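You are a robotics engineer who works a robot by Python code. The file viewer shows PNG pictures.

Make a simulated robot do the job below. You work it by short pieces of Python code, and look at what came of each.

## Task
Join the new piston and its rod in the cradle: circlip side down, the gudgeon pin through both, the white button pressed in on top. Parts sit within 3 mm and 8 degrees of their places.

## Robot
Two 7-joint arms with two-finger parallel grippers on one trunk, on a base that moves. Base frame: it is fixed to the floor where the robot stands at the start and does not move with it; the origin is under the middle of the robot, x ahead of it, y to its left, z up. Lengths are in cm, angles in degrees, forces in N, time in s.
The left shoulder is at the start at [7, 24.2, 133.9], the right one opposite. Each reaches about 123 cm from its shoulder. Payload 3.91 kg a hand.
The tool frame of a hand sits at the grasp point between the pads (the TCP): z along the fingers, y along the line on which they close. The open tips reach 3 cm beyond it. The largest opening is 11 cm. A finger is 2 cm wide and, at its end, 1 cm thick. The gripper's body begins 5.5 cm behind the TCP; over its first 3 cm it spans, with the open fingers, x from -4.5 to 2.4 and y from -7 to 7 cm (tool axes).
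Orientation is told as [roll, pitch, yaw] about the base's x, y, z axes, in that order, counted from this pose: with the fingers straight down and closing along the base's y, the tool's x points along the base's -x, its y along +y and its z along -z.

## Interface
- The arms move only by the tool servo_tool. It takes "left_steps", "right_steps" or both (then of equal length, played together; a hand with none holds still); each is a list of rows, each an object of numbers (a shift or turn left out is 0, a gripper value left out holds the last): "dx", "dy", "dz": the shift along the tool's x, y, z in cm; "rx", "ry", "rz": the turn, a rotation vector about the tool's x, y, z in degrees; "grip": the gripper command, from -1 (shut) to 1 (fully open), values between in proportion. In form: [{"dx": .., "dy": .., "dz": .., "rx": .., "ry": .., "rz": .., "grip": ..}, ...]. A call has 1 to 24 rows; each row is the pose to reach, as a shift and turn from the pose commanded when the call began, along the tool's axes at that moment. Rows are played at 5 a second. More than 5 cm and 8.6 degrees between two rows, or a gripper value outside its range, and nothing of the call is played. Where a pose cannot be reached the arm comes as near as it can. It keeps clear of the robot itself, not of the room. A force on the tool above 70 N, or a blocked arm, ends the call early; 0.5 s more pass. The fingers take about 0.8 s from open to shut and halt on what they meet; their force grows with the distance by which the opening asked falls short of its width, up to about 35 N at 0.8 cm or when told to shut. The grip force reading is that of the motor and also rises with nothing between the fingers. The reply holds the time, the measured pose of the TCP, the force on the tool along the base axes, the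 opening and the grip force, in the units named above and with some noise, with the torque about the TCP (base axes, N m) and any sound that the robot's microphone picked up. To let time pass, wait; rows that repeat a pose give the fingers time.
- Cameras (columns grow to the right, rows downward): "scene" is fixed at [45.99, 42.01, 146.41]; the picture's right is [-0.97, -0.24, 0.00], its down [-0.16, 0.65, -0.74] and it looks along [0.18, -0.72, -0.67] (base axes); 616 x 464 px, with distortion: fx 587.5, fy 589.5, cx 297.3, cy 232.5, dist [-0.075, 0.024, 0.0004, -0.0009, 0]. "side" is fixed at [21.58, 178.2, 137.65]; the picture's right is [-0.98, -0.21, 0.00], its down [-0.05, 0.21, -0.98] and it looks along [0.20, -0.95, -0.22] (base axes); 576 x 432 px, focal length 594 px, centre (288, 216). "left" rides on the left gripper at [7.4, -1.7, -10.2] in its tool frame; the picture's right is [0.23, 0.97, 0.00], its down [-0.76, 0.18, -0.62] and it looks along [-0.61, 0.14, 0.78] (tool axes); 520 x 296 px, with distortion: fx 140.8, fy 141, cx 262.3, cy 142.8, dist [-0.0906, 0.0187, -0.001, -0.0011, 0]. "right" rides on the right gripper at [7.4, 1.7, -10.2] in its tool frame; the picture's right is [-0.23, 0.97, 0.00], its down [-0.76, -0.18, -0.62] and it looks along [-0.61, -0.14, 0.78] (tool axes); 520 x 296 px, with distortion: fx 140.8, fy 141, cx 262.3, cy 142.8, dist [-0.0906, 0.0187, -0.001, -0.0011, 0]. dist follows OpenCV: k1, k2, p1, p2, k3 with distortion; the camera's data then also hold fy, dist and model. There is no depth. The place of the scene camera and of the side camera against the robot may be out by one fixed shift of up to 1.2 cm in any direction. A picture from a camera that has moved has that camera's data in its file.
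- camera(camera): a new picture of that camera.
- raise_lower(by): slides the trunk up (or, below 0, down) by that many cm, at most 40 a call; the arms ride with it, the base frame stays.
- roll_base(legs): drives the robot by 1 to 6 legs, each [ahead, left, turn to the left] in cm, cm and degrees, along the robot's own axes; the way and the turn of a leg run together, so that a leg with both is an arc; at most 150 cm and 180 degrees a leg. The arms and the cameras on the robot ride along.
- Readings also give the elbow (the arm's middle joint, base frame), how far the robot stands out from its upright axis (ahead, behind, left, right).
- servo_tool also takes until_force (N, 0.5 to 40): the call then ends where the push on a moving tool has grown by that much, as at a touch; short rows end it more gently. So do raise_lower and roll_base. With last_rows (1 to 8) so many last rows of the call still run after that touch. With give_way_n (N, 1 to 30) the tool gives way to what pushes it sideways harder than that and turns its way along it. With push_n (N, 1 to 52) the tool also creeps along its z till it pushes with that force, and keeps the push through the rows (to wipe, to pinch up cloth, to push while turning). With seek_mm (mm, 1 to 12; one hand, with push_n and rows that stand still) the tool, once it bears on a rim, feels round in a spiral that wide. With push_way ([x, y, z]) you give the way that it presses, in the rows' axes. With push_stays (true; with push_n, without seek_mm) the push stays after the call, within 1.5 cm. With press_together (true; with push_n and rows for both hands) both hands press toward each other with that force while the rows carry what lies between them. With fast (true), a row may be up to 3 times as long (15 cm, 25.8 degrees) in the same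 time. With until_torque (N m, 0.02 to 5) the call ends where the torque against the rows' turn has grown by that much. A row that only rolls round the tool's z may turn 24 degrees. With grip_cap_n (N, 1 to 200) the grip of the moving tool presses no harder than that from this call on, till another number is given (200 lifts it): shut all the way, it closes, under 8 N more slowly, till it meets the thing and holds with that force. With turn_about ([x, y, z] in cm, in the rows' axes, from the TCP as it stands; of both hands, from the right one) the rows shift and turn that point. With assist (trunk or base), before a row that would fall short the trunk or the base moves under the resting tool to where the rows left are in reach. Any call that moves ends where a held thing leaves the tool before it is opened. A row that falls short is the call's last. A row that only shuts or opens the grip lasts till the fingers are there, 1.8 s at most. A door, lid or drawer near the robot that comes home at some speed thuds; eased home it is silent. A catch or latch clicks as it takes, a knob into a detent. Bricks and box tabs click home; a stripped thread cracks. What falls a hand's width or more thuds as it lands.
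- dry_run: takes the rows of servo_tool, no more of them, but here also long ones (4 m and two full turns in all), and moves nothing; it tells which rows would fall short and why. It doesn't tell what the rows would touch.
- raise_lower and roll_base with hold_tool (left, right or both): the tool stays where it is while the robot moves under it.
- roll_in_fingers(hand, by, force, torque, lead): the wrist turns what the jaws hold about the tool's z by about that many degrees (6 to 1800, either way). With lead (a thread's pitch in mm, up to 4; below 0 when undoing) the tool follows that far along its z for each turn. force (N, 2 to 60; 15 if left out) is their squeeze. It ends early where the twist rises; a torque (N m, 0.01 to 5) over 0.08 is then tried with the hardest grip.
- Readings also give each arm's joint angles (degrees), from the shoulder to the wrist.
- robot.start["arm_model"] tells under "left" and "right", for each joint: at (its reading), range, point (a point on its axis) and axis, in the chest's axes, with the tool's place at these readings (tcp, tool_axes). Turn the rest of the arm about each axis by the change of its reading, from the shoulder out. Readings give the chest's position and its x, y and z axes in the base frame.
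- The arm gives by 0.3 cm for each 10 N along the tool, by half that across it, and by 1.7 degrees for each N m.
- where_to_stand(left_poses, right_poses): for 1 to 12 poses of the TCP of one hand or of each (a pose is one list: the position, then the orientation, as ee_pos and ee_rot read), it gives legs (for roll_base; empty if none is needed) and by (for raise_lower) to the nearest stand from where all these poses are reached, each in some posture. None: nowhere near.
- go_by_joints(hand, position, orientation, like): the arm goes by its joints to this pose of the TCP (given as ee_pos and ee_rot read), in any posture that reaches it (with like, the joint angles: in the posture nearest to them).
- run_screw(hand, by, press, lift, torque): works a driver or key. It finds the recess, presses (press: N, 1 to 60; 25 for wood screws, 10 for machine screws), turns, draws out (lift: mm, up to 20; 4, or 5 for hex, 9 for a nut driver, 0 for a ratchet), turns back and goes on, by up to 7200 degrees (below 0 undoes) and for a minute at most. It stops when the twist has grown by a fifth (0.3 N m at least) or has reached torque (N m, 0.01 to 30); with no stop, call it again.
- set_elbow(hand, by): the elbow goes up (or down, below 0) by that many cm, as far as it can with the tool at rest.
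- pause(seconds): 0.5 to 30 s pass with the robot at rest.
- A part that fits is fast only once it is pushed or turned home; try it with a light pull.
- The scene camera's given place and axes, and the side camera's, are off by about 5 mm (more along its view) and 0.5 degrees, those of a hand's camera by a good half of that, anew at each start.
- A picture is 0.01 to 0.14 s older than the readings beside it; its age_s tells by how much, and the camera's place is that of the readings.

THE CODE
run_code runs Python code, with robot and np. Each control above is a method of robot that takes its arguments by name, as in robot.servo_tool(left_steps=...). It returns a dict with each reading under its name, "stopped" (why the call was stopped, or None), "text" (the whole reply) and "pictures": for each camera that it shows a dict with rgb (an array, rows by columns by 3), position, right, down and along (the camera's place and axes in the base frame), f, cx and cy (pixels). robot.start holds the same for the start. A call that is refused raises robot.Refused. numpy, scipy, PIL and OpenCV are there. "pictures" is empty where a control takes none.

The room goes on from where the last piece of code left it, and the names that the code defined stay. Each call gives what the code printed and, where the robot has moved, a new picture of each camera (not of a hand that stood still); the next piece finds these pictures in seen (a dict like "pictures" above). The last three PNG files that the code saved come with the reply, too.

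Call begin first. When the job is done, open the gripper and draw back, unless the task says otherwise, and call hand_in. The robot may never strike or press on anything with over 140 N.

Request:
begin()

```text
The code runs in /workdir/runs/start0.
clock: 0.0
left_ee_pos: [73.82, 5.43, 106.09]
left_ee_rot: [-0.1, 0.0, 0.0]
left_ft_force: [-0.4, -0.3, 0.3]
left_moment: [0.03, -0.02, 0.04]
left_gripper_width: 10.99
left_grip_force: 0.1
left_joint angles: [70.6, 32.7, -74.4, 106.0, 75.0, -98.7, 69.8]
left_elbow: [51.94, 50.24, 119.4]
right_ee_pos: [90.7, -24.2, 94.36]
right_ee_rot: [0.0, 0.1, 0.0]
right_ft_force: [0.6, 0.3, 0.1]
right_moment: [0.0, -0.02, 0.02]
right_gripper_width: 11.0
right_grip_force: 0.0
right_joint angles: [39.6, 8.7, -11.4, 79.3, 15.5, -116.3, 10.5]
right_elbow: [44.1, -31.71, 94.66]
trunk travel left (down, up): [-78.4, 15.6]
robot x, y, heading: [-0.08, -0.0, 0.2]
stands out: [96.6, 27.0, 59.1, 39.2]
chest position: [1.47, 0.04, 133.81]
chest axes: [[0.9999, 0.0, -0.0108], [0.0, 1.0, -0.0004], [0.0108, 0.0004, 0.9999]]
at 0 s; pictures: scene, right, left, side
```

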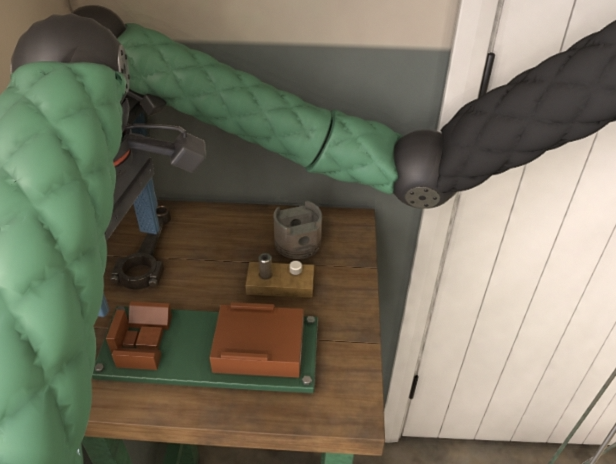

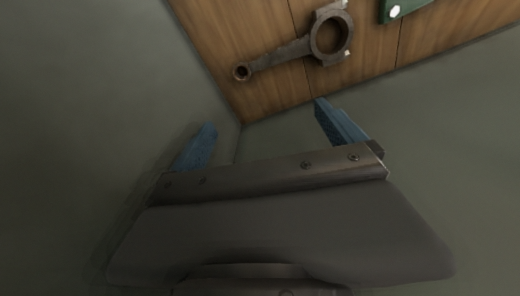

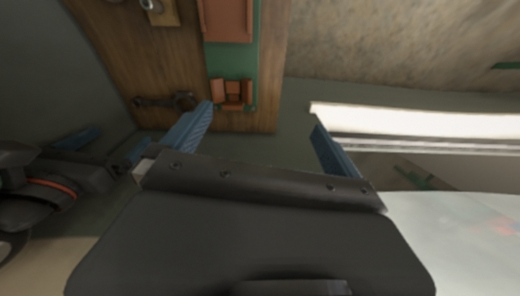

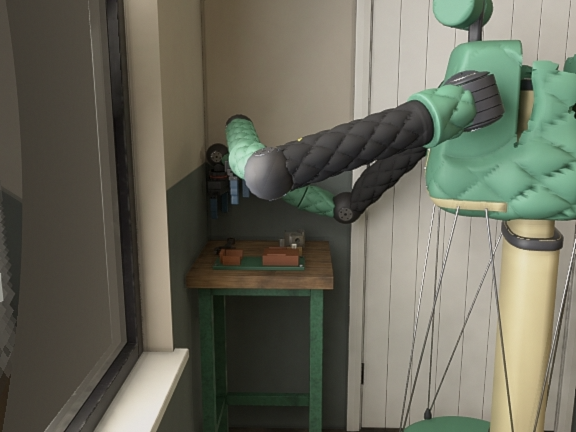

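```python
from PIL import Image
import cv2, json
s=robot.start
print(s.keys())
for k,v in s['pictures'].items():
    print(k,{a:(b if a!='rgb' else b.shape) for a,b in v.items()})
print(s['arm_model'])
def crop(p,box,sc,name):
    im=Image.fromarray(p['rgb']).crop(box)
    im=im.resize((int(im.width*sc),int(im.height*sc)),Image.BICUBIC)
    im.save(name)
crop(s['pictures']['scene'],(80,180,400,420),4,'a.png')
crop(s['pictures']['side'],(180,210,350,300),6,'b.png')
```

```text
dict_keys(['stopped', 'text', 'clock', 'left_ee_pos', 'left_ee_rot', 'left_ft_force', 'left_moment', 'left_gripper_width', 'left_grip_force', 'left_joint angles', 'left_elbow', 'right_ee_pos', 'right_ee_rot', 'right_ft_force', 'right_moment', 'right_gripper_width', 'right_grip_force', 'right_joint angles', 'right_elbow', 'trunk travel left (down, up)', 'robot x, y, heading', 'stands out', 'chest position', 'chest axes', 'pictures', 'arm_model'])
scene {'position': array([ 45.99,  42.01, 146.41]), 'right': array([-0.9716, -0.2366,  0.    ]), 'down': array([-0.1581,  0.6494, -0.7438]), 'along': array([ 0.1759, -0.7227, -0.6684]), 'f': 587.5, 'cx': 297.3, 'cy': 232.5, 'fy': 589.5, 'dist': array([-0.075 ,  0.024 ,  0.0004, -0.0009,  0.    ]), 'model': 'radial', 'age_s': 0.111, 'rgb': (464, 616, 3)}
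right {'position': array([ 83.4 , -22.47, 104.54]), 'right': array([2.289e-01, 9.735e-01, 1.000e-04]), 'down': array([ 0.7612, -0.179 ,  0.6232]), 'along': array([ 0.6068, -0.1426, -0.782 ]), 'f': 140.8, 'cx': 262.3, 'cy': 142.8, 'fy': 141.0, 'dist': array([-0.0906,  0.0187, -0.001 , -0.0011,  0.    ]), 'model': 'radial', 'age_s': 0.134, 'rgb': (296, 520, 3)}
left {'position': array([ 66.49,   3.64, 116.34]), 'right': array([-0.2263,  0.9741,  0.002 ]), 'down': array([0.7626, 0.1758, 0.6225]), 'along': array([ 0.6061,  0.1424, -0.7826]), 'f': 140.8, 'cx': 262.3, 'cy': 142.8, 'fy': 141.0, 'dist': array([-0.0906,  0.0187, -0.001 , -0.0011,  0.    ]), 'model': 'radial', 'age_s': 0.12, 'rgb': (296, 520, 3)}
side {'position': array([ 21.58, 178.2 , 137.65]), 'right': array([-0.9777, -0.2099,  0.    ]), 'down': array([-0.046 ,  0.2143, -0.9757]), 'along': array([ 0.2048, -0.954 , -0.2192]), 'f': 593.5, 'cx': 288.0, 'cy': 216.0, 'age_s': 0.128, 'rgb': (432, 576, 3)}
{'left': {'at': [70.59, 32.73, -74.38, 105.97, 75.0, -98.7, 69.79], 'range': [[-66.0, 170.0], [-23.0, 147.0], [-147.0, 147.0], [2.0, 144.0], [-164.0, 164.0], [-115.0, 115.0], [-172.0, 172.0]], 'point': [[5.56, 15.53, 0.14], [5.56, 24.2, 0.15], [18.48, 32.97, -4.25], [50.78, 50.43, -14.18], [59.61, 36.72, -12.53], [71.09, 5.22, -7.17], [71.21, 5.23, -12.67]], 'axis': [[0.0, -1.0, -0.0004], [0.3222, -0.0004, 0.9467], [-0.7964, -0.5408, 0.2709], [-0.1725, -0.2261, -0.9587], [-0.3382, 0.9277, -0.1579], [-0.9383, -0.3454, -0.0196], [-0.0207, -0.0004, 0.9998]], 'slides': [False, False, False, False, False, False, False], 'tcp': [71.49, 5.23, -26.17], 'tool_axes': [[-0.9998, 0.0001, -0.0207], [0.0001, 1.0, 0.0005], [0.0207, 0.0004, -0.9998]]}, 'right': {'at': [39.64, 8.73, -11.36, 79.33, 15.48, -116.27, 10.49], 'range': [[-66.0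, 170.0], [-23.0, 147.0], [-147.0, 147.0], [2.0, 144.0], [-164.0, 164.0], [-115.0, 115.0], [-172.0, 172.0]], 'point': [[5.56, -15.64, 0.13], [5.56, -24.3, 0.13], [15.92, -26.76, -12.11], [42.95, -31.77, -38.4], [58.69, -29.85, -34.21], [88.31, -24.32, -18.58], [88.42, -24.32, -24.08]], 'axis': [[0.0, -1.0, -0.0004], [-0.7632, 0.0003, -0.6462], [0.6387, -0.1515, -0.7544], [0.0542, -0.9691, 0.2405], [0.8725, 0.1631, 0.4606], [0.1819, -0.9833, 0.0037], [0.0206, 0.0001, -0.9998]], 'slides': [False, False, False, False, False, False, False], 'tcp': [88.7, -24.32, -37.57], 'tool_axes': [[-0.9998, 0.0002, -0.0206], [0.0002, 1.0, 0.0001], [0.0206, 0.0001, -0.9998]]}}
at 0 s; pictures: a.png, b.png
```

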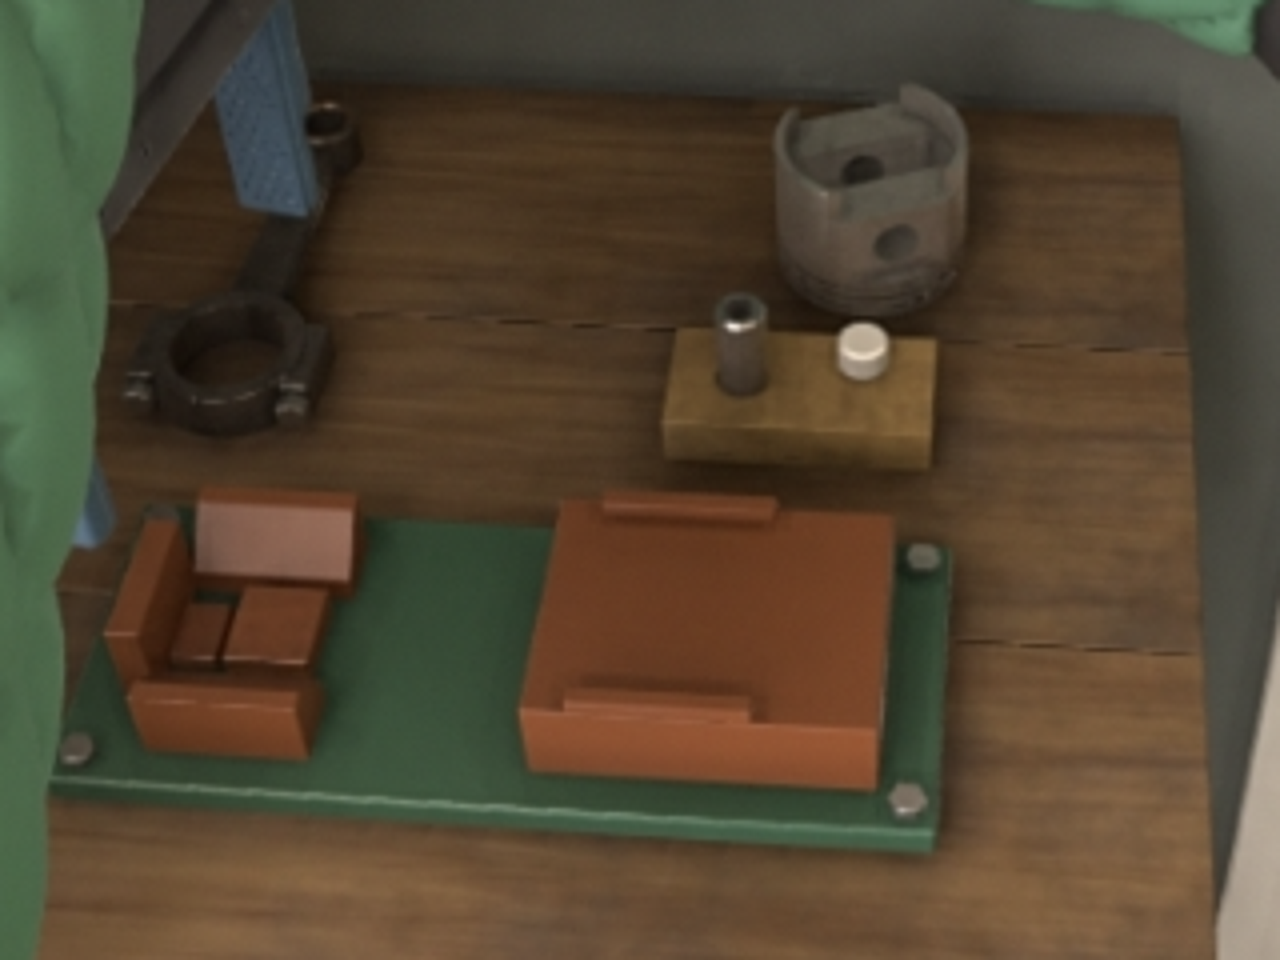

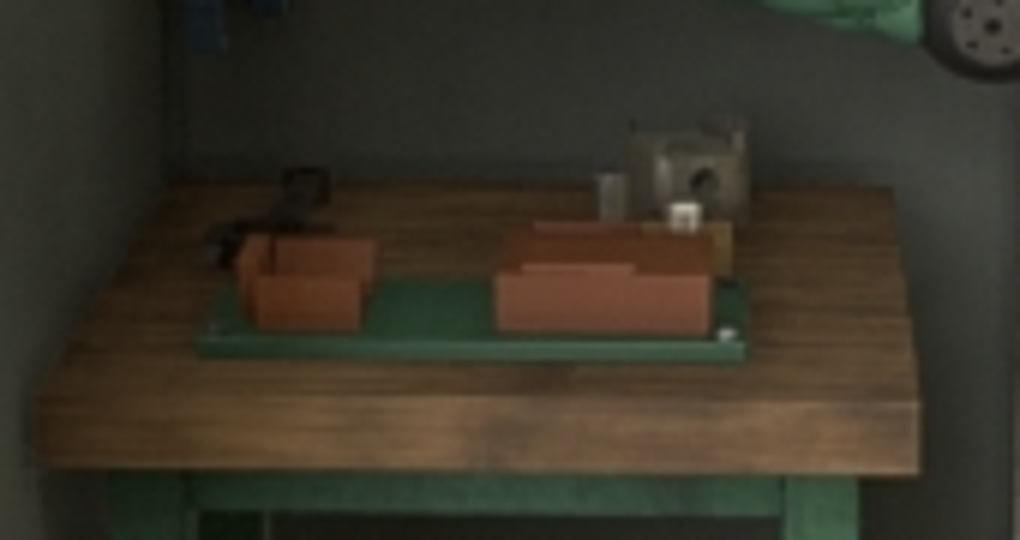

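```python
from scipy.spatial.transform import Rotation as Rot
np.set_printoptions(precision=2,suppress=True,linewidth=150)
def Kd(p):
    K=np.array([[p['f'],0,p['cx']],[0,p.get('fy',p['f']),p['cy']],[0,0,1.]])
    return K,np.array(p.get('dist',np.zeros(5)),float)
def Rc(p): return np.array([p['right'],p['down'],p['along']],float)
def ray(p,uv):
    K,d=Kd(p)
    n=cv2.undistortPointsIter(np.array([[uv]],float),K,d,None,None,(cv2.TERM_CRITERIA_COUNT|cv2.TERM_CRITERIA_EPS,100,1e-9))[0,0]
    v=Rc(p).T@np.array([n[0],n[1],1.]); return np.array(p['position'],float),v/np.linalg.norm(v)
def proj(p,X):
    K,d=Kd(p); X=np.atleast_2d(np.array(X,float))
    c=(X-np.array(p['position']))@Rc(p).T
    uv,_=cv2.projectPoints(c,np.zeros(3),np.zeros(3),K,d); return uv[:,0]
def onz(p,uv,z):
    o,v=ray(p,uv); return o+v*(z-o[2])/v[2]
def tri(*obs):
    A=np.zeros((3,3));b=np.zeros(3)
    rs=[ray(p,uv) for p,uv in obs]
    for o,v in rs:
        M=np.eye(3)-np.outer(v,v);A+=M;b+=M@o
    X=np.linalg.solve(A,b)
    return X,[round(float(np.linalg.norm(np.cross(X-o,v))),2) for o,v in rs]
P0=s['pictures']
sc=lambda x,y:(80+x/4-.375,180+y/4-.375)
sd=lambda x,y:(180+x/6-.42,210+y/6-.42)
for n,a,b in [('pin top',(741,312),(612,176)),('button top',(863,340),(684,204)),('block near R top',(879,729),(711,276)),('block near L top',(521,708),(496,274)),('green near R top',(935,829),(744,344)),('table far R',(1180,117),(893,187)),('small end top',(329,122),(307,173)),('V near R',(303,700),(362,279))]:
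    print(n,tri((P0['scene'],sc(*a)),(P0['side'],sd(*b))))
crop(P0['right'],(200,0,460,140),4,'a.png')
crop(P0['left'],(100,0,320,140),5,'b.png')
```

```text
pin top (array([ 66.01, -18.76,  84.01]), [0.16, 0.16])
button top (array([ 61.78, -20.14,  82.19]), [0.35, 0.35])
block near R top (array([56.67, -1.93, 83.37]), [0.26, 0.26])
block near L top (array([68.16, -0.02, 83.29]), [0.18, 0.18])
green near R top (array([54.57, -0.8 , 80.06]), [0.33, 0.33])
table far R (array([ 52.23, -40.93,  78.37]), [0.49, 0.49])
small end top (array([ 88.29, -29.82,  80.07]), [0.13, 0.13])
V near R (array([75.36,  1.16, 82.91]), [0.13, 0.13])
at 0 s; pictures: a.png, b.png
```

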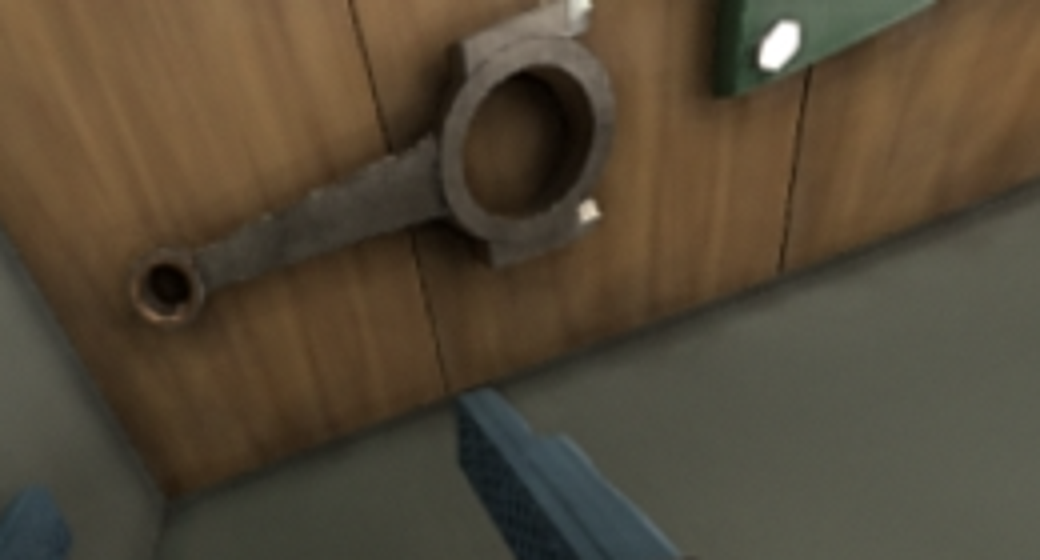

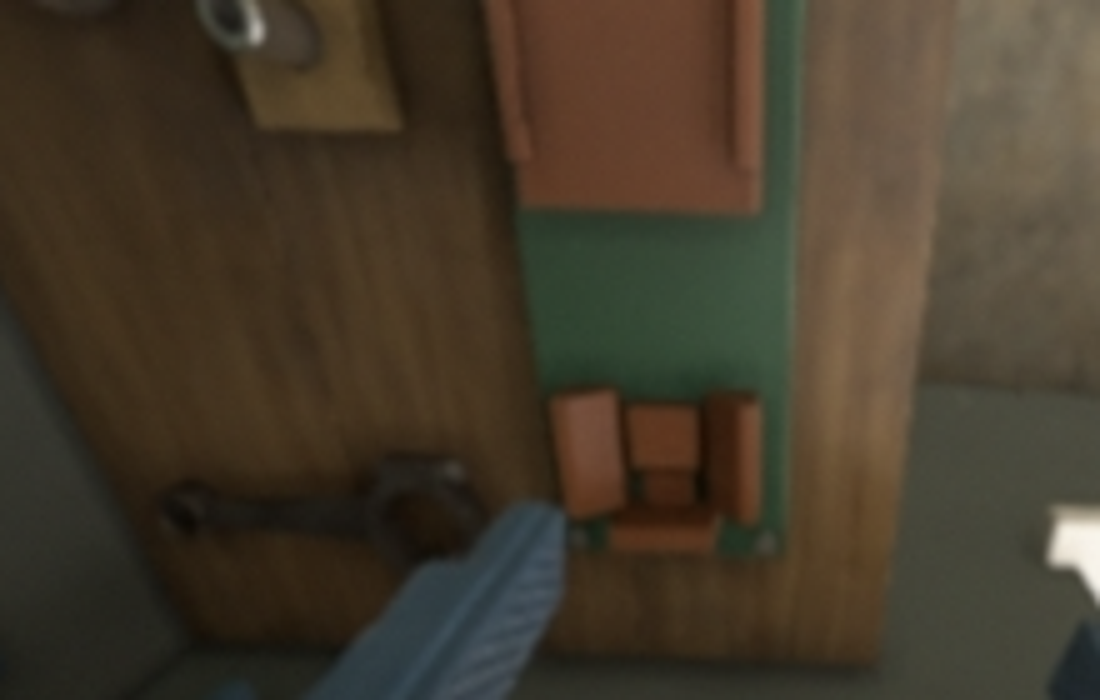

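```python
zt=78.2
for n,uv in [('far R',sc(1180,117)),('far L',sc(320,85)),('near R',(384,442)),('near L',(86,425)),('piston crown',sc(868,255)),('bigend',sc(228,385))]:
    print(n,onz(P0['scene'],uv,zt))
r=lambda x,y:(200+x/4-.375,y/4-.375)
for n,uv,z in [('corner',r(165,498),zt),('wall1',r(1035,182),zt),('wall2',r(2,245),zt),('small',r(167,285),80.2),('big',r(528,138),80.2),('green corner',r(741,92),79.5)]:
    print(n,onz(P0['right'],uv,z))
l=lambda x,y:(100+x/5-.4,y/5-.4)
for n,uv,z in [('corner',l(190,645),zt),('corner2',l(878,664),zt),('small',l(185,510),80.2),('big',l(428,515),80.2),('blockcorner',l(760,213),83.2),('blockcorner',l(520,208),83.2),('pin',l(230,15),84),('green',l(783,554),79.5)]:
    print(n,onz(P0['left'],uv,z))
```

```text
far R [ 51.77 -41.31  78.2 ]
far L [ 90.82 -34.2   78.2 ]
near R [44.1   3.75 78.2 ]
near L [81.64 10.64 78.2 ]
piston crown [ 63.4  -29.03  78.2 ]
bigend [ 86.66 -15.47  78.2 ]
corner [ 97.74 -30.61  78.2 ]
wall1 [91.27  9.12 78.2 ]
wall2 [ 84.28 -33.43  78.2 ]
small [ 87.24 -26.8   80.2 ]
big [ 85.25 -12.68  80.2 ]
green corner [85.36 -4.69 79.5 ]
corner [ 99.6 -32.1  78.2]
corner2 [90.85 13.71 78.2 ]
small [ 88.05 -27.6   80.2 ]
big [ 85.54 -13.55  80.2 ]
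blockcorner [67.97  1.9  83.2 ]
blockcorner [69.76 -7.45 83.2 ]
pin [ 65.85 -17.21  84.  ]
green [83.99  6.01 79.5 ]
at 0 s; pictures: none, as the robot has not moved
```

```python
R0=np.diag([-1.,1,-1])
def rpy2R(r): return Rot.from_euler('xyz',r,degrees=True).as_matrix()@R0
def R2rpy(R): return Rot.from_matrix(R@R0).as_euler('xyz',degrees=True)
last=dict(s)
def upd(r):
    for k,v in r.items():
        if k!='pictures': last[k]=v
    return r
def pose(h): return np.array(last[h+'_ee_pos'],float),rpy2R(last[h+'_ee_rot'])
def show(h):
    print(h,'pos',np.array(last[h+'_ee_pos']),'rot',np.array(last[h+'_ee_rot']),'F',np.array(last[h+'_ft_force']),'M',np.array(last[h+'_moment']),'w',last[h+'_gripper_width'],'gf',last[h+'_grip_force'],'\n   elbow',np.array(last[h+'_elbow']),'q',np.array(last[h+'_joint angles']),'stopped',last['stopped'])
def mkrows(p0,Ra,p1,Rb,step=3.0,astep=6.0,n=None,grip=None):
    d=Ra.T@(np.array(p1,float)-p0); rv=Rot.from_matrix(Ra.T@Rb).as_rotvec(degrees=True)
    if n is None: n=max(1,int(np.ceil(max(np.linalg.norm(d)/step,np.linalg.norm(rv)/astep))))
    rows=[]
    for i in range(1,n+1):
        t=i/n; row=dict(zip(['dx','dy','dz','rx','ry','rz'],[float(x) for x in np.r_[d*t,rv*t]]))
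        if grip is not None: row['grip']=grip
        rows.append(row)
    return rows
def move(h,p1,Rb=None,step=3.0,astep=6.0,grip=None,**kw):
    for it in range(10):
        p0,Ra=pose(h)
        if Rb is None: Rb=Ra
        Rb=np.array(Rb,float)
        if Rb.shape==(3,): Rb=rpy2R(Rb)
        rows=mkrows(p0,Ra,p1,Rb,step,astep,grip=grip)
        r=upd(robot.servo_tool(**{h+'_steps':rows[:24]},**kw))
        if r['stopped'] or len(rows)<=24: break
    if r['stopped']: print('STOPPED',r['stopped'])
    return r
def dry(h,p1,Rb):
    p0,Ra=pose(h); Rb=np.array(Rb,float)
    if Rb.shape==(3,): Rb=rpy2R(Rb)
    rows=mkrows(p0,Ra,p1,Rb,n=12)
    return robot.dry_run(**{h+'_steps':rows})
PIC={}
def snap(cam,name=None):
    r=robot.camera(camera=cam); p=r['pictures'][cam]
    upd(r)
    if cam in('left','right'):
        p['tcp']=pose(cam)[0];p['R']=pose(cam)[1]
    if name: PIC[name]=p
    return p
print(dry('right',[78,-19,98],[0,0,10])['text'])
r=move('right',[84,-20,96],[0,0,10]); print(r['text']); print(r['pictures'].keys())
p=snap('right','r1'); show('right')
crop(p,(0,0,520,296),2.5,'a.png')
```

```text
every row is in reach
STOPPED stopped in row 2 (right hand): the arm was blocked (forearm on something outside); the commanded pose is now the measured one
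clock: 0.8
left_ee_pos: [73.96, 5.39, 105.96]
left_ee_rot: [-0.2, 0.1, 0.0]
left_ft_force: [0.0, 0.5, 0.4]
left_moment: [-0.01, 0.02, -0.04]
left_gripper_width: 10.99
left_grip_force: 0.1
left_joint angles: [70.6, 32.7, -74.4, 105.8, 75.0, -98.7, 69.7]
left_elbow: [51.92, 50.54, 119.22]
right_ee_pos: [90.35, -23.55, 94.25]
right_ee_rot: [0.1, 0.1, 0.6]
right_ft_force: [-0.3, 0.4, -1.2]
right_moment: [0.03, 0.01, -0.01]
right_gripper_width: 11.0
right_grip_force: 0.1
right_joint angles: [39.6, 9.3, -12.6, 79.8, 17.1, -116.4, 11.3]
right_elbow: [44.12, -32.41, 94.88]
right joints allow a turn about the tool's z of: [160.0, -210.0]
the right forearm leant on something, up to 59 N
trunk travel left (down, up): [-78.4, 15.6]
robot x, y, heading: [-0.08, -0.0, 0.2]
stands out: [96.3, 27.0, 59.2, 39.6]
chest position: [1.4, 0.34, 133.83]
chest axes: [[0.9999, -0.0001, -0.0104], [0.0001, 1.0, -0.0017], [0.0104, 0.0017, 0.9999]]
stops so far: 1
stopped in row 2 (right hand): the arm was blocked (forearm on something outside); the commanded pose is now the measured one
dict_keys([])
right pos [ 90.35 -23.55  94.25] rot [0.1 0.1 0.6] F [-0.3  0.4 -1.2] M [ 0.03  0.01 -0.01] w 11.0 gf 0.1 
   elbow [ 44.12 -32.41  94.88] q [  39.6    9.3  -12.6   79.8   17.1 -116.4   11.3] stopped None
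at 1 s; pictures: scene, right, side, a.png
```

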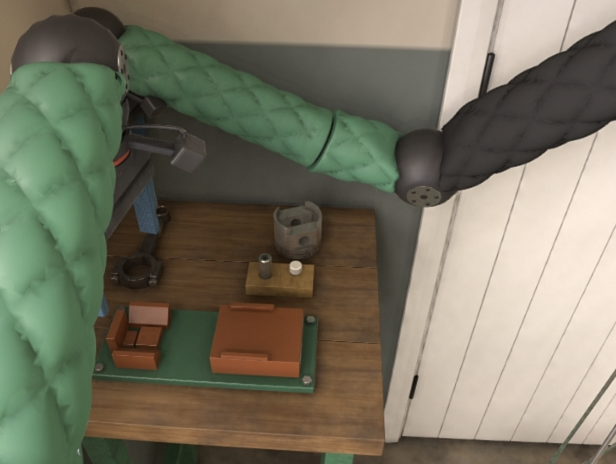

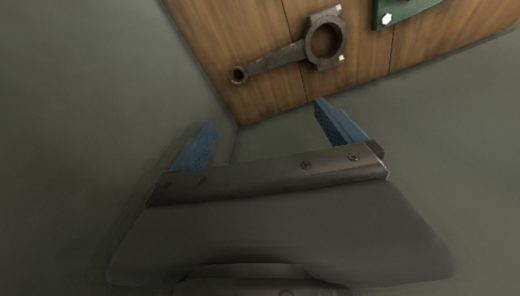

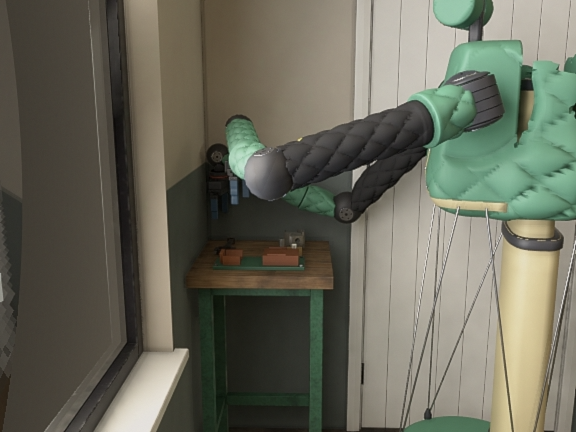

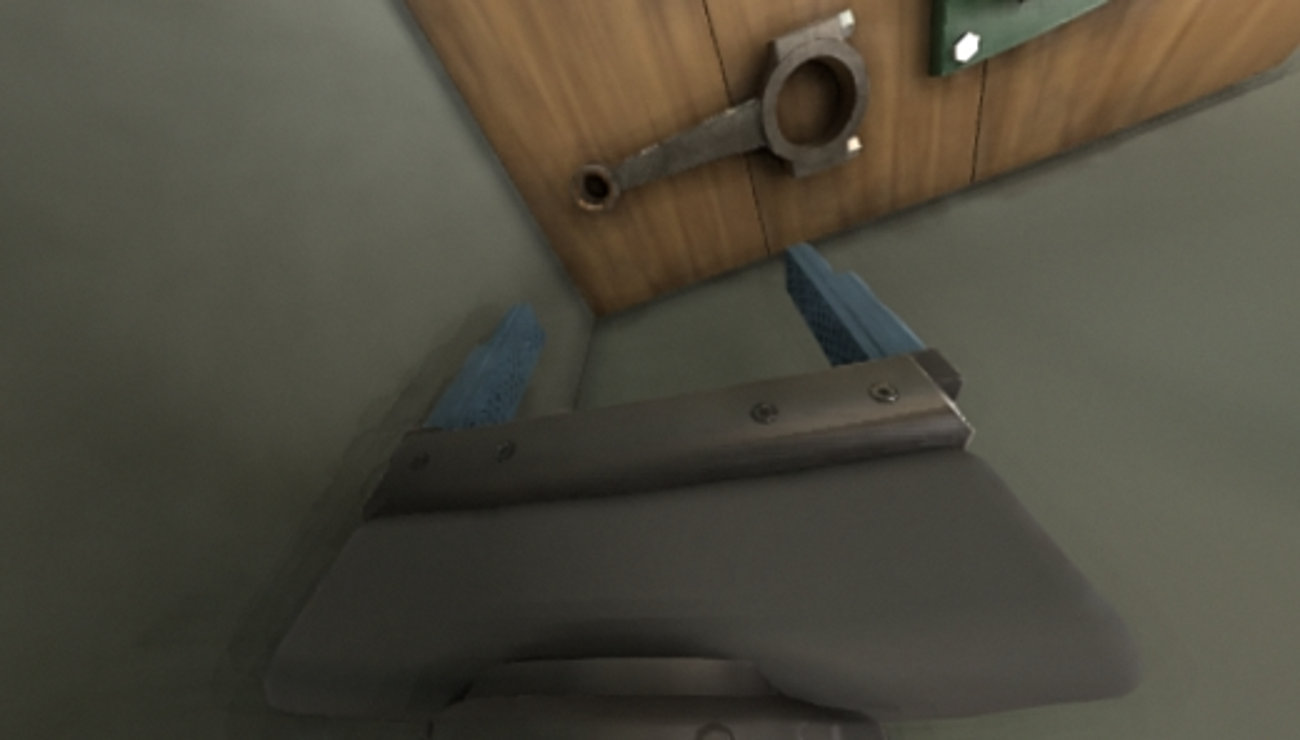

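```python
r=upd(robot.roll_base(legs=[[-8,20,0]])); print(r['text'])
```

```text
clock: 3.0
left_ee_pos: [65.82, 25.31, 106.02]
left_ee_rot: [-0.1, 0.1, 0.3]
left_ft_force: [0.5, -0.5, 0.2]
left_moment: [-0.01, 0.01, -0.04]
left_gripper_width: 10.99
left_grip_force: 0.0
left_joint angles: [70.6, 32.8, -74.4, 106.0, 75.0, -98.7, 69.7]
left_elbow: [44.07, 70.22, 119.3]
right_ee_pos: [82.46, -3.51, 94.38]
right_ee_rot: [0.1, 0.1, 1.0]
right_ft_force: [0.8, 0.9, -0.4]
right_moment: [-0.03, 0.01, -0.03]
right_gripper_width: 11.0
right_grip_force: 0.0
right_joint angles: [39.6, 9.3, -12.6, 80.0, 17.0, -116.4, 11.3]
right_elbow: [36.06, -12.39, 94.94]
the right forearm leant on something, up to 12 N
trunk travel left (down, up): [-78.4, 15.6]
robot x, y, heading: [-7.93, 19.1, 0.3]
stands out: [96.3, 27.0, 59.3, 39.7]
chest position: [-6.43, 19.62, 133.93]
chest axes: [[0.9999, 0.0051, -0.0102], [-0.0051, 1.0, -0.0013], [0.0102, 0.0013, 0.9999]]
stops so far: 1
at 3 s; pictures: scene, right, left, side
```

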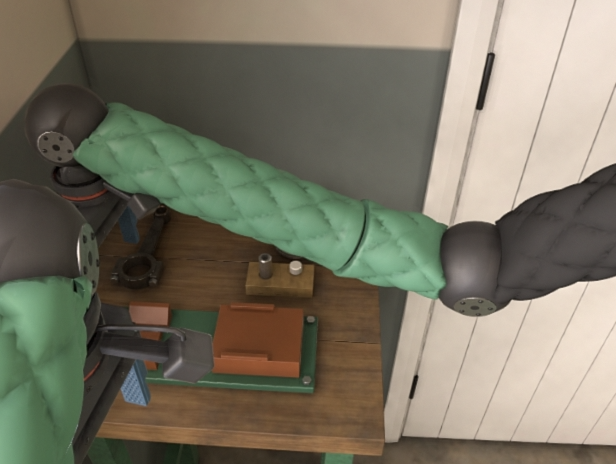

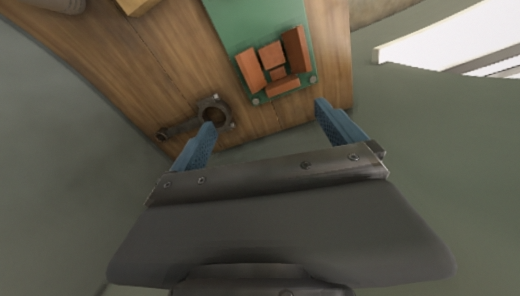

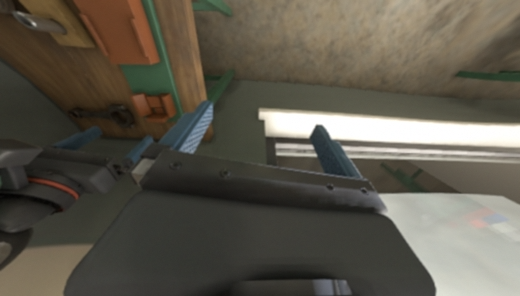

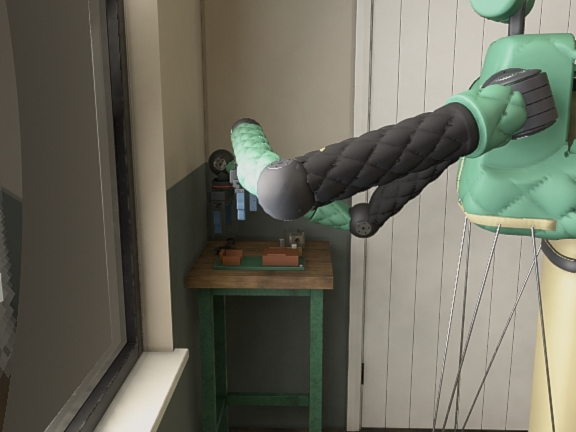

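```python
p=seen['left']
for uv in [(458,74),(518,78),(232,14),(232,72)]: print(uv,onz(p,uv,0), onz(p,uv,20))
crop(p,(0,0,520,296),2.5,'a.png')
PIC['r2']=seen['right']
move('right',[76,-3.5,97],[0,0,1]); show('right')
print(dry('left',[52,35,108],[0,0,0])['text'])
```

```text
(458, 74) [ 40.67 185.7    0.  ] [ 43.73 157.83  20.  ]
(518, 78) [ 35.34 231.8    0.  ] [ 39.32 196.01  20.  ]
(232, 14) [51.22  1.87  0.  ] [52.46  5.6  20.  ]
(232, 72) [86.53  6.16  0.  ] [81.71  9.15 20.  ]
right pos [76.13 -3.76 97.12] rot [0.1 0.2 1. ] F [ 0.2  0.4 -0.3] M [0.02 0.02 0.02] w 11.0 gf 0.0 
   elbow [ 34.03 -24.72  97.12] q [  39.8   23.8  -28.1   92.2   39.8 -116.    29.3] stopped None
every row is in reach
at 5 s; pictures: scene, right, side, a.png
```

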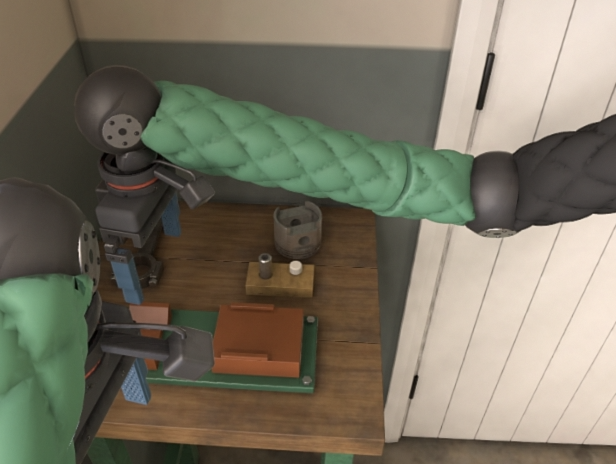

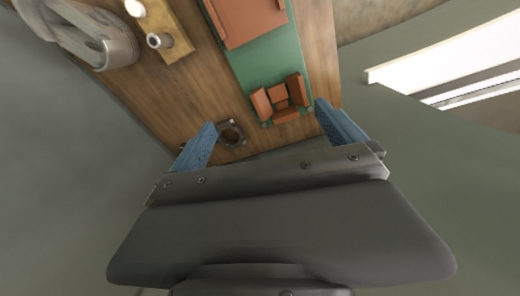

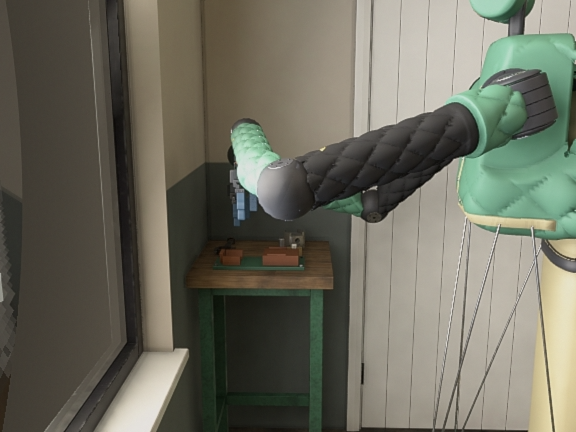

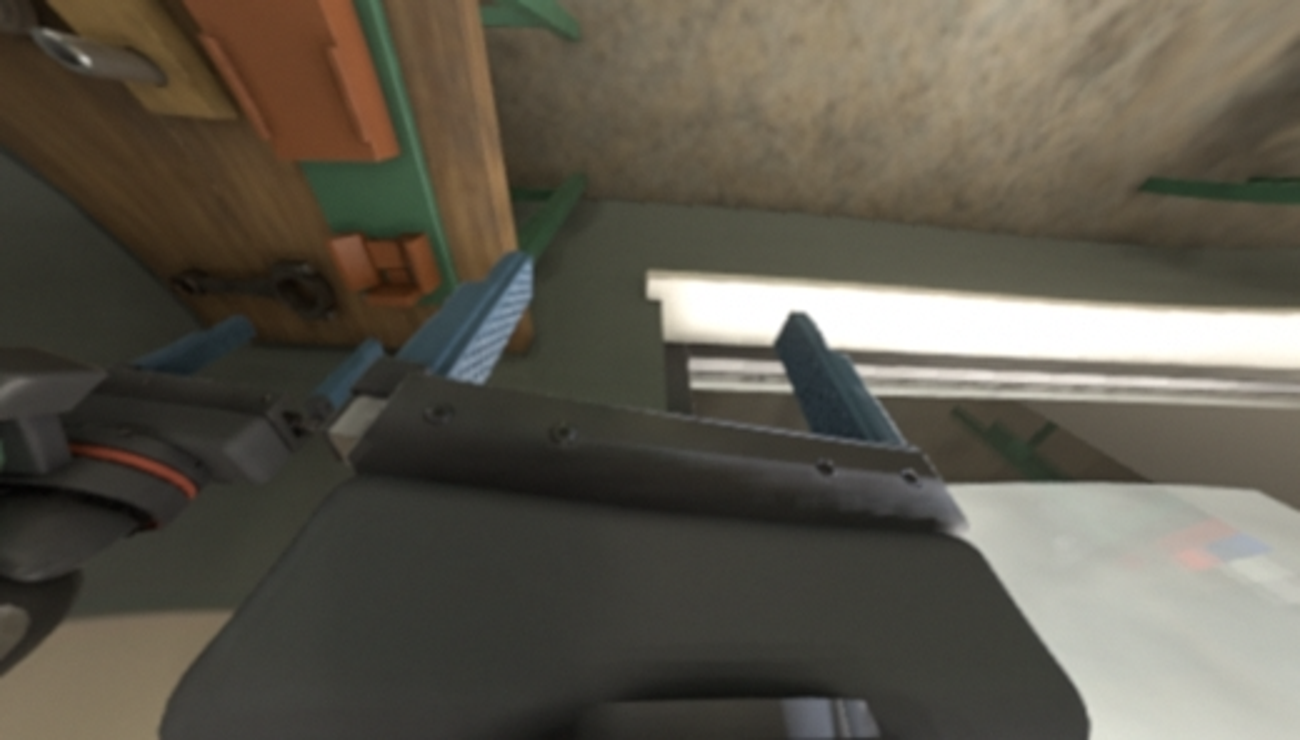

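```python
PIC['r3']=seen['right']
crop(seen['right'],(0,0,200,90),6,'a.png')
from scipy.optimize import least_squares
AM=s['arm_model']
def fk(h,q,cp=None,ca=None):
    m=AM[h]; R=np.eye(3); t=np.zeros(3); pts=[]
    for i in range(7):
        a=np.array(m['axis'][i]);a=a/np.linalg.norm(a);pt=np.array(m['point'][i])
        pts.append(R@pt+t)
        Ri=Rot.from_rotvec(a*np.radians(q[i]-m['at'][i])).as_matrix()
        t=t+R@(pt-Ri@pt); R=R@Ri
    if cp is None: cp=np.array(last['chest position'])
    if ca is None: ca=np.array(last['chest axes']).T
    tcp=R@np.array(m['tcp'])+t; Rt=R@np.array(m['tool_axes']).T
    return ca@tcp+cp,ca@Rt,np.array(pts)@ca.T+cp
for h in ['left','right']:
    a,b,c=fk(h,last[h+'_joint angles']); print(a,R2rpy(b),c[3],last[h+'_ee_pos'],last[h+'_ee_rot'],last[h+'_elbow'])
    print(np.linalg.norm(c[3]-c[1]),np.linalg.norm(c[5]-c[3]),np.linalg.norm(a-c[5]))
```

```text
[ 64.78  25.12 107.  ] [-0.02 -0.53  0.3 ] [ 43.89  70.18 119.18] [65.94, 25.05, 106.11] [0.0, 0.1, 0.3] [44.15, 70.23, 118.9]
54.204149770474324 50.05618492943346 19.00334107156447
[75.03 -3.8  98.17] [ 0.14 -0.48  0.78] [ 33.93 -24.86  97.45] [76.13, -3.76, 97.12] [0.1, 0.2, 1.0] [34.03, -24.72, 97.12]
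54.20434310171936 50.056788066981305 18.99313556128378
at 5 s; pictures: a.png
```

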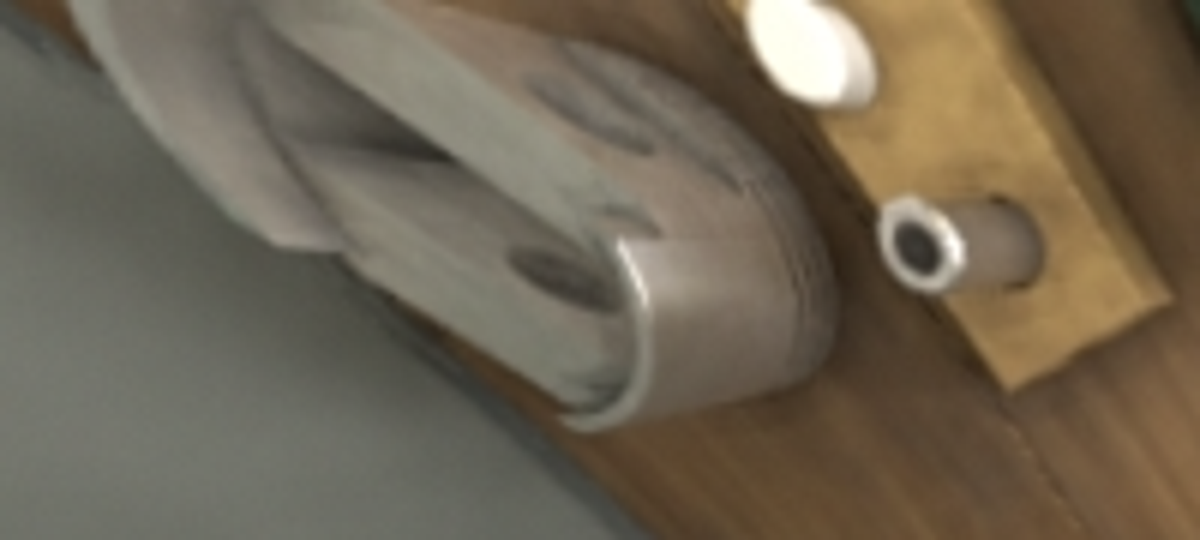

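```python
th=np.radians(11.0); U=np.array([np.cos(th),np.sin(th),0]); V=np.array([-np.sin(th),np.cos(th),0]); Z=np.array([0,0,1.])
CORN=np.array([97.7,-31.2,0])
def wall_clear(P): P=np.atleast_2d(P); return ((P-CORN)@V).min(), (-(P-CORN)@U).min()
def ik_all(h,p,R,cp,ca,n=30,seed=0):
    rng=np.random.default_rng(seed); lo,hi=np.array(AM[h]['range']).T; out=[]
    def f(q):
        a,b,_=fk(h,q,cp,ca); return np.r_[a-p,Rot.from_matrix(b@R.T).as_rotvec()*20]
    for i in range(n):
        q0=rng.uniform(lo*0.8+hi*0.2,hi*0.8+lo*0.2)
        r=least_squares(f,q0,bounds=(lo,hi),max_nfev=40)
        if r.cost<1e-3: out.append((r.x,fk(h,r.x,cp,ca)[2][3]))
    return out
def tiltR(yaw,tilt):
    # fingers point down and, by tilt, toward the heading 'yaw' (away from the camera side)
    return Rot.from_euler('z',yaw,degrees=True).as_matrix()@Rot.from_euler('y',-tilt,degrees=True).as_matrix()@R0
print(tiltR(0,30)[:,2])
keys={'look':([61,-22,88],tiltR(-56,10)),'pistA':([63,-28,83],tiltR(124,-55)),'placeA':([78,-3,85],tiltR(11,35)),
'pistB':([63,-28,83],tiltR(-56,50)),'placeB':([78,-3,85],tiltR(191,-40)),'rod':([86,-18,81],tiltR(-81,0)),'rod2':([86,-18,81],tiltR(99,0)),'rodplace':([69,-5,86],tiltR(11,0)),'pin':([66,-18,85],tiltR(11,0)),'pinin':([79,-3,96],tiltR(11,0))}
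import time;t0=time.time()
for cp in [np.array([12,45,140.])]:
  for k,(p_,R_) in keys.items():
    o=ik_all('right',np.array(p_,float),R_,cp,np.eye(3),n=10)
    print(k,len(o))
    for q,e in sorted(o,key=lambda a:a[1][1])[::2]: print('    ',q.round(0),e.round(0),round(wall_clear(e)[0]))
print(time.time()-t0)
```

```text
[ 0.5   0.   -0.87]
look 6
     [ 32.  88. -71. 109.  62. -54.  89.] [ 21. -33. 136.] 13
     [-26.  67.   5. 109.  52. -74.  74.] [ 12. -29. 120.] 18
     [  -5.   18.   33.  109.   14. -106.   29.] [17.  2. 89.] 48
pistA 6
     [  61.   80. -116.  105.    1.  -67.  -45.] [ 28. -32. 133.] 13
     [ -7.  77. -38. 105.  -3. -67. -60.] [ 19. -31. 125.] 15
     [-14.  74. -29. 105.  -4. -67. -64.] [ 17. -31. 123.] 16
placeA 5
     [  5.  61. -29. 106.  41. -46.  25.] [ 23. -26. 113.] 20
     [ -3.  18.  14. 106.  30. -75. -20.] [19.  4. 89.] 49
     [   7.   -5.   34.  106. -164.   85.  136.] [28. 23. 87.] 66
pistB 6
     [-20.  72. -19. 106.   2. -64. 109.] [ 15. -30. 122.] 17
     [-15.  19.  26. 106.  -9. -60.  44.] [ 8.  1. 90.] 49
     [  7.  -7.  54. 106. -11. -54.  -0.] [27. 25. 87.] 68
placeB 9
     [  49.   73.  -90.  106.   23.  -28. -118.] [ 32. -30. 127.] 14
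     [  28.   71.  -63.  106.   29.  -32. -131.] [ 29. -29. 123.] 15
     [  76.   70. -123.  106.   11.  -26.  -97.] [ 38. -29. 133.] 13
     [  -1.   57.  -22.  106.   38.  -43. -158.] [ 21. -24. 110.] 22
     [  73.  -23.  119.  106.  156.   79. -119.] [ 66.  38. 124.] 74
rod 7
     [  43.   59.  -64.   73. -108.   69.  -87.] [ 40. -24. 119.] 18
     [  91.   51. -146.   73.  114.  -39.   91.] [ 53. -20. 138.] 19
     [ 20.  32.  -0.  73.  30. -95.  72.] [37. -8. 99.] 34
     [ 76.  -4. 118.  73. -85. -59.   8.] [ 70.  22. 126.] 57
rod2 7
     [  55.   61.  -83.   73. -100.   62.   94.] [ 42. -25. 124.] 17
     [ 48.  60. -73.  73.  76. -66. -86.] [ 41. -24. 121.] 18
     [ 23.  46. -22.  73.  50. -86. -97.] [ 36. -17. 106.] 26
     [  20.   34.   -3.   73. -147.   94.   73.] [37. -9. 99.] 33
rodplace 4
     [ 12.  65. -35. 108.  60. -79.  20.] [ 26. -27. 117.] 17
     [ 100.   -4.  147.  108.  -82.  -34. -113.] [ 71.  23. 147.] 58
pin 4
     [  51.   81.  -88.  101. -105.   56. -166.] [ 27. -32. 133.] 13
     [  9.  76. -39. 101.  69. -66.  11.] [ 23. -31. 126.] 14
pinin 6
     [  84.   67. -111.  103.   81.  -65.   27.] [ 41. -28. 136.] 14
     [ 24.  57. -31. 103.  60. -95.  17.] [ 33. -23. 113.] 20
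     [ 109.   -6.  147.  103. -106.  -34.  -89.] [ 69.  25. 156.] 60
22.940619468688965
at 5 s; pictures: none, as the robot has not moved
```

```python
print(dry('left',[42,38,100],[0,0,0])['text'])
move('left',[42,38,100],[0,0,0]); show('left')
r=upd(robot.raise_lower(by=6)); show('left'); show('right')
r=upd(robot.roll_base(legs=[[-5,25,0]])); print(r['text'])
```

```text
every row is in reach
left pos [41.88 38.55 99.68] rot [-0.1  0.1  0.3] F [-1.  -0.4 -0.8] M [ 0.01 -0.02 -0.03] w 10.99 gf 0.0 
   elbow [ 27.78  86.48 117.45] q [ 58.6  55.8 -76.8 137.6  68.3 -93.6  79. ] stopped None
left pos [ 41.94  38.52 105.65] rot [-0.1  0.1  0.3] F [0.3 0.2 0.1] M [-0.01  0.01  0.01] w 10.99 gf 0.1 
   elbow [ 28.04  86.48 123.44] q [ 59.1  55.9 -77.  137.7  68.7 -93.6  79.1] stopped None
right pos [ 76.06  -3.67 103.13] rot [0.1 0.2 1. ] F [ 0.  -0.3 -0.5] M [-0.01  0.   -0.01] w 11.0 gf 0.2 
   elbow [ 33.91 -24.79 103.27] q [  39.9   23.7  -28.1   91.9   39.8 -116.    29.1] stopped None
clock: 11.8
left_ee_pos: [36.59, 63.48, 105.71]
left_ee_rot: [0.0, 0.0, 0.3]
left_ft_force: [0.3, -0.2, 0.0]
left_moment: [0.0, 0.01, 0.02]
left_gripper_width: 10.99
left_grip_force: 0.0
left_joint angles: [59.1, 56.0, -76.9, 137.8, 68.6, -93.6, 79.2]
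left_elbow: [22.44, 111.77, 123.52]
right_ee_pos: [70.81, 21.48, 103.15]
right_ee_rot: [0.0, 0.2, 1.1]
right_ft_force: [0.7, 1.2, 0.1]
right_moment: [-0.04, 0.0, -0.01]
right_gripper_width: 11.0
right_grip_force: 0.0
right_joint angles: [39.9, 23.7, -28.1, 92.0, 39.8, -116.0, 29.2]
right_elbow: [28.98, 0.33, 103.24]
trunk travel left (down, up): [-84.2, 9.8]
robot x, y, heading: [-13.12, 44.47, 0.3]
stands out: [90.4, 27.0, 75.7, 53.6]
chest position: [-11.97, 44.5, 139.71]
chest axes: [[0.9999, 0.0063, -0.0086], [-0.0063, 1.0, -0.0018], [0.0086, 0.0019, 1.0]]
stops so far: 1
at 12 s; pictures: scene, right, left, side
```

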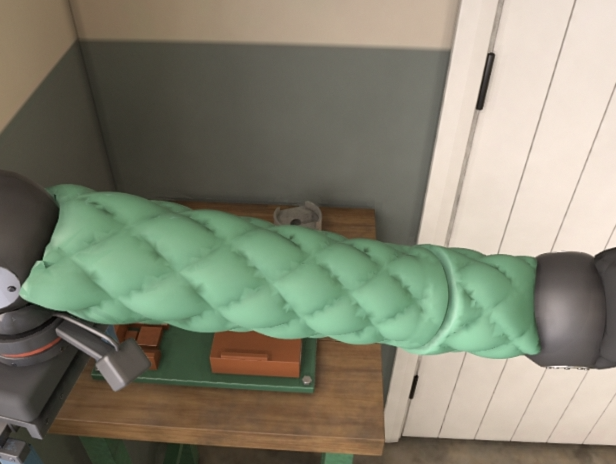

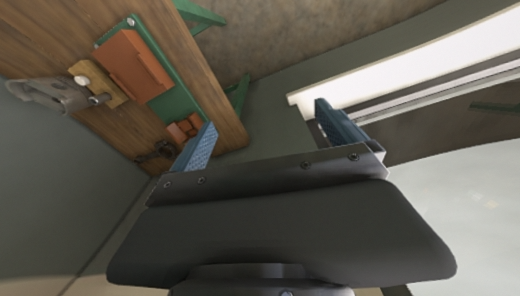

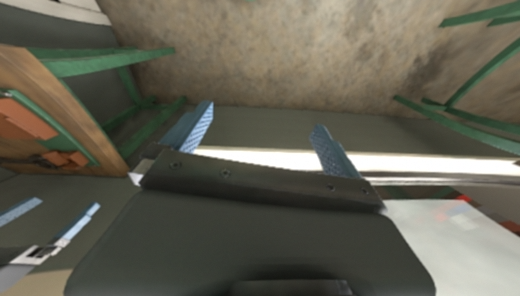

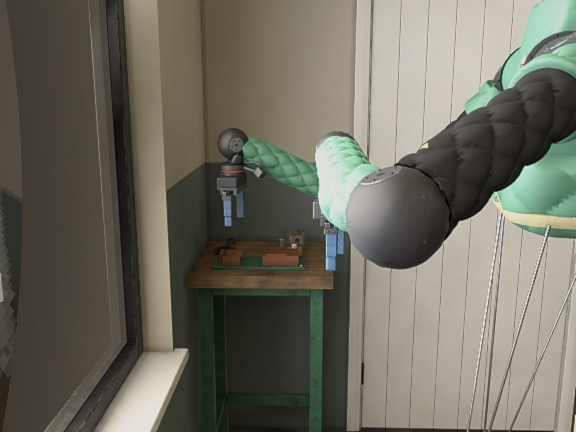

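```python
move('right',[50,-3,100],[0,0,0]); show('right')
print(wall_clear(last['right_elbow']))
r=upd(robot.roll_base(legs=[[22,5,0]])); print(r['text'])
```

```text
right pos [50.07 -3.46 99.87] rot [ 0.3 -0.2  0.1] F [-0.4 -0.6  0.6] M [-0.02 -0.01 -0.01] w 11.0 gf 0.1 
   elbow [  6.51 -29.23 120.91] q [ 25.1  68.3 -36.  113.6  68.3 -89.1  35.1] stopped None
(np.float64(19.333677839779014), np.float64(89.13868913770068))
clock: 17.1
left_ee_pos: [58.21, 68.25, 105.91]
left_ee_rot: [0.2, 0.0, 0.4]
left_ft_force: [0.4, -0.4, 0.1]
left_moment: [-0.01, 0.01, 0.01]
left_gripper_width: 10.99
left_grip_force: 0.1
left_joint angles: [59.1, 56.0, -76.9, 137.7, 68.8, -93.6, 79.0]
left_elbow: [44.29, 116.69, 123.41]
right_ee_pos: [71.72, 1.54, 100.07]
right_ee_rot: [0.2, -0.2, 0.1]
right_ft_force: [0.5, -0.6, -0.2]
right_moment: [0.04, 0.0, -0.03]
right_gripper_width: 11.0
right_grip_force: 0.1
right_joint angles: [25.0, 68.5, -36.0, 113.7, 68.4, -89.1, 35.2]
right_elbow: [28.2, -24.21, 121.18]
trunk travel left (down, up): [-84.2, 9.8]
robot x, y, heading: [9.02, 49.75, 0.5]
stands out: [68.0, 27.0, 75.3, 83.6]
chest position: [9.68, 49.27, 139.55]
chest axes: [[1.0, 0.0066, -0.0059], [-0.0066, 1.0, 0.0015], [0.0059, -0.0015, 1.0]]
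stops so far: 1
at 17 s; pictures: scene, right, left, side
```

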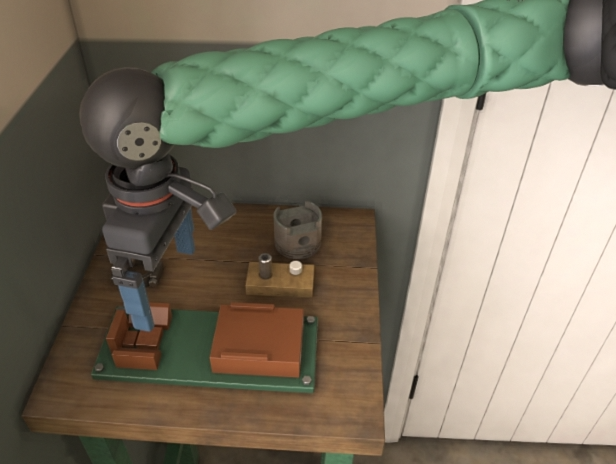

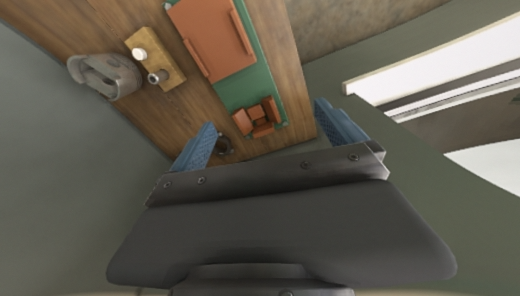

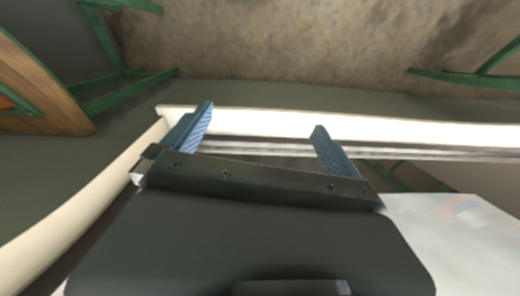

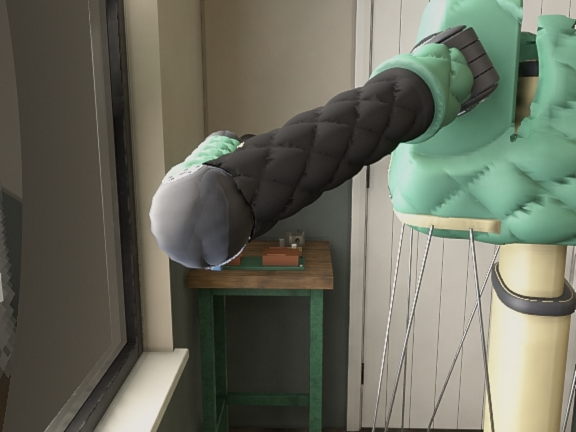

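```python
from scipy.spatial.transform import Slerp
def go(h,p1,Rb=None,seg=10,aseg=30,fix=True,step=3.0,astep=6.0,grip=None,verbose=False):
    p1=np.array(p1,float); p0,Ra=pose(h)
    if Rb is None: Rb=Ra
    Rb=np.array(Rb,float)
    if Rb.shape==(3,): Rb=rpy2R(Rb)
    rv=Rot.from_matrix(Ra.T@Rb).as_rotvec()
    n=max(1,int(np.ceil(max(np.linalg.norm(p1-p0)/seg,np.degrees(np.linalg.norm(rv))/aseg))))
    for i in range(1,n+1):
        t=i/n
        r=move(h,p0+(p1-p0)*t,Ra@Rot.from_rotvec(rv*t).as_matrix(),step,astep,grip)
        c=wall_clear(last[h+'_elbow'])
        if verbose: show(h)
        if r['stopped']: raise RuntimeError(r['text'])
        if c[0]<12.5: show(h); raise RuntimeError('elbow near wall %s'%(c,))
        e=np.linalg.norm(pose(h)[0]-(p0+(p1-p0)*t))
        if e>1.5: show(h); raise RuntimeError('short '+r['text'])
    if fix and np.linalg.norm(pose(h)[0]-p1)>0.2: r=move(h,p1,Rb)
    return r
PIC['sc0']=seen['scene']
go('right',[76,-3,93],tiltR(11,0)); show('right')
p=snap('right','c1'); crop(p,(130,0,390,150),4.5,'a.png')
go('right',[79,-9,91],tiltR(-79,0)); show('right')
p=snap('right','c2'); crop(p,(130,0,520,200),3.2,'b.png')
```

```text
right pos [76.01 -2.98 93.01] rot [ 0.1 -0.1 11.3] F [0.3 0.  0.7] M [0.03 0.04 0.01] w 11.0 gf 0.0 
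   elbow [ 29.44 -22.9  118.62] q [ 25.7  65.1 -38.8 102.6  65.6 -84.5  16.2] stopped None
right pos [79.11 -8.92 90.94] rot [  0.    0.3 -79. ] F [-0.4 -0.5  0.9] M [ 0.02 -0.05  0.01] w 11.0 gf 0.0 
   elbow [ 29.63 -20.74 113.71] q [ 21.1  59.5 -27.9  93.4  61.7 -87.9  96.2] stopped None
at 25 s; pictures: scene, right, side, a.png, b.png
```

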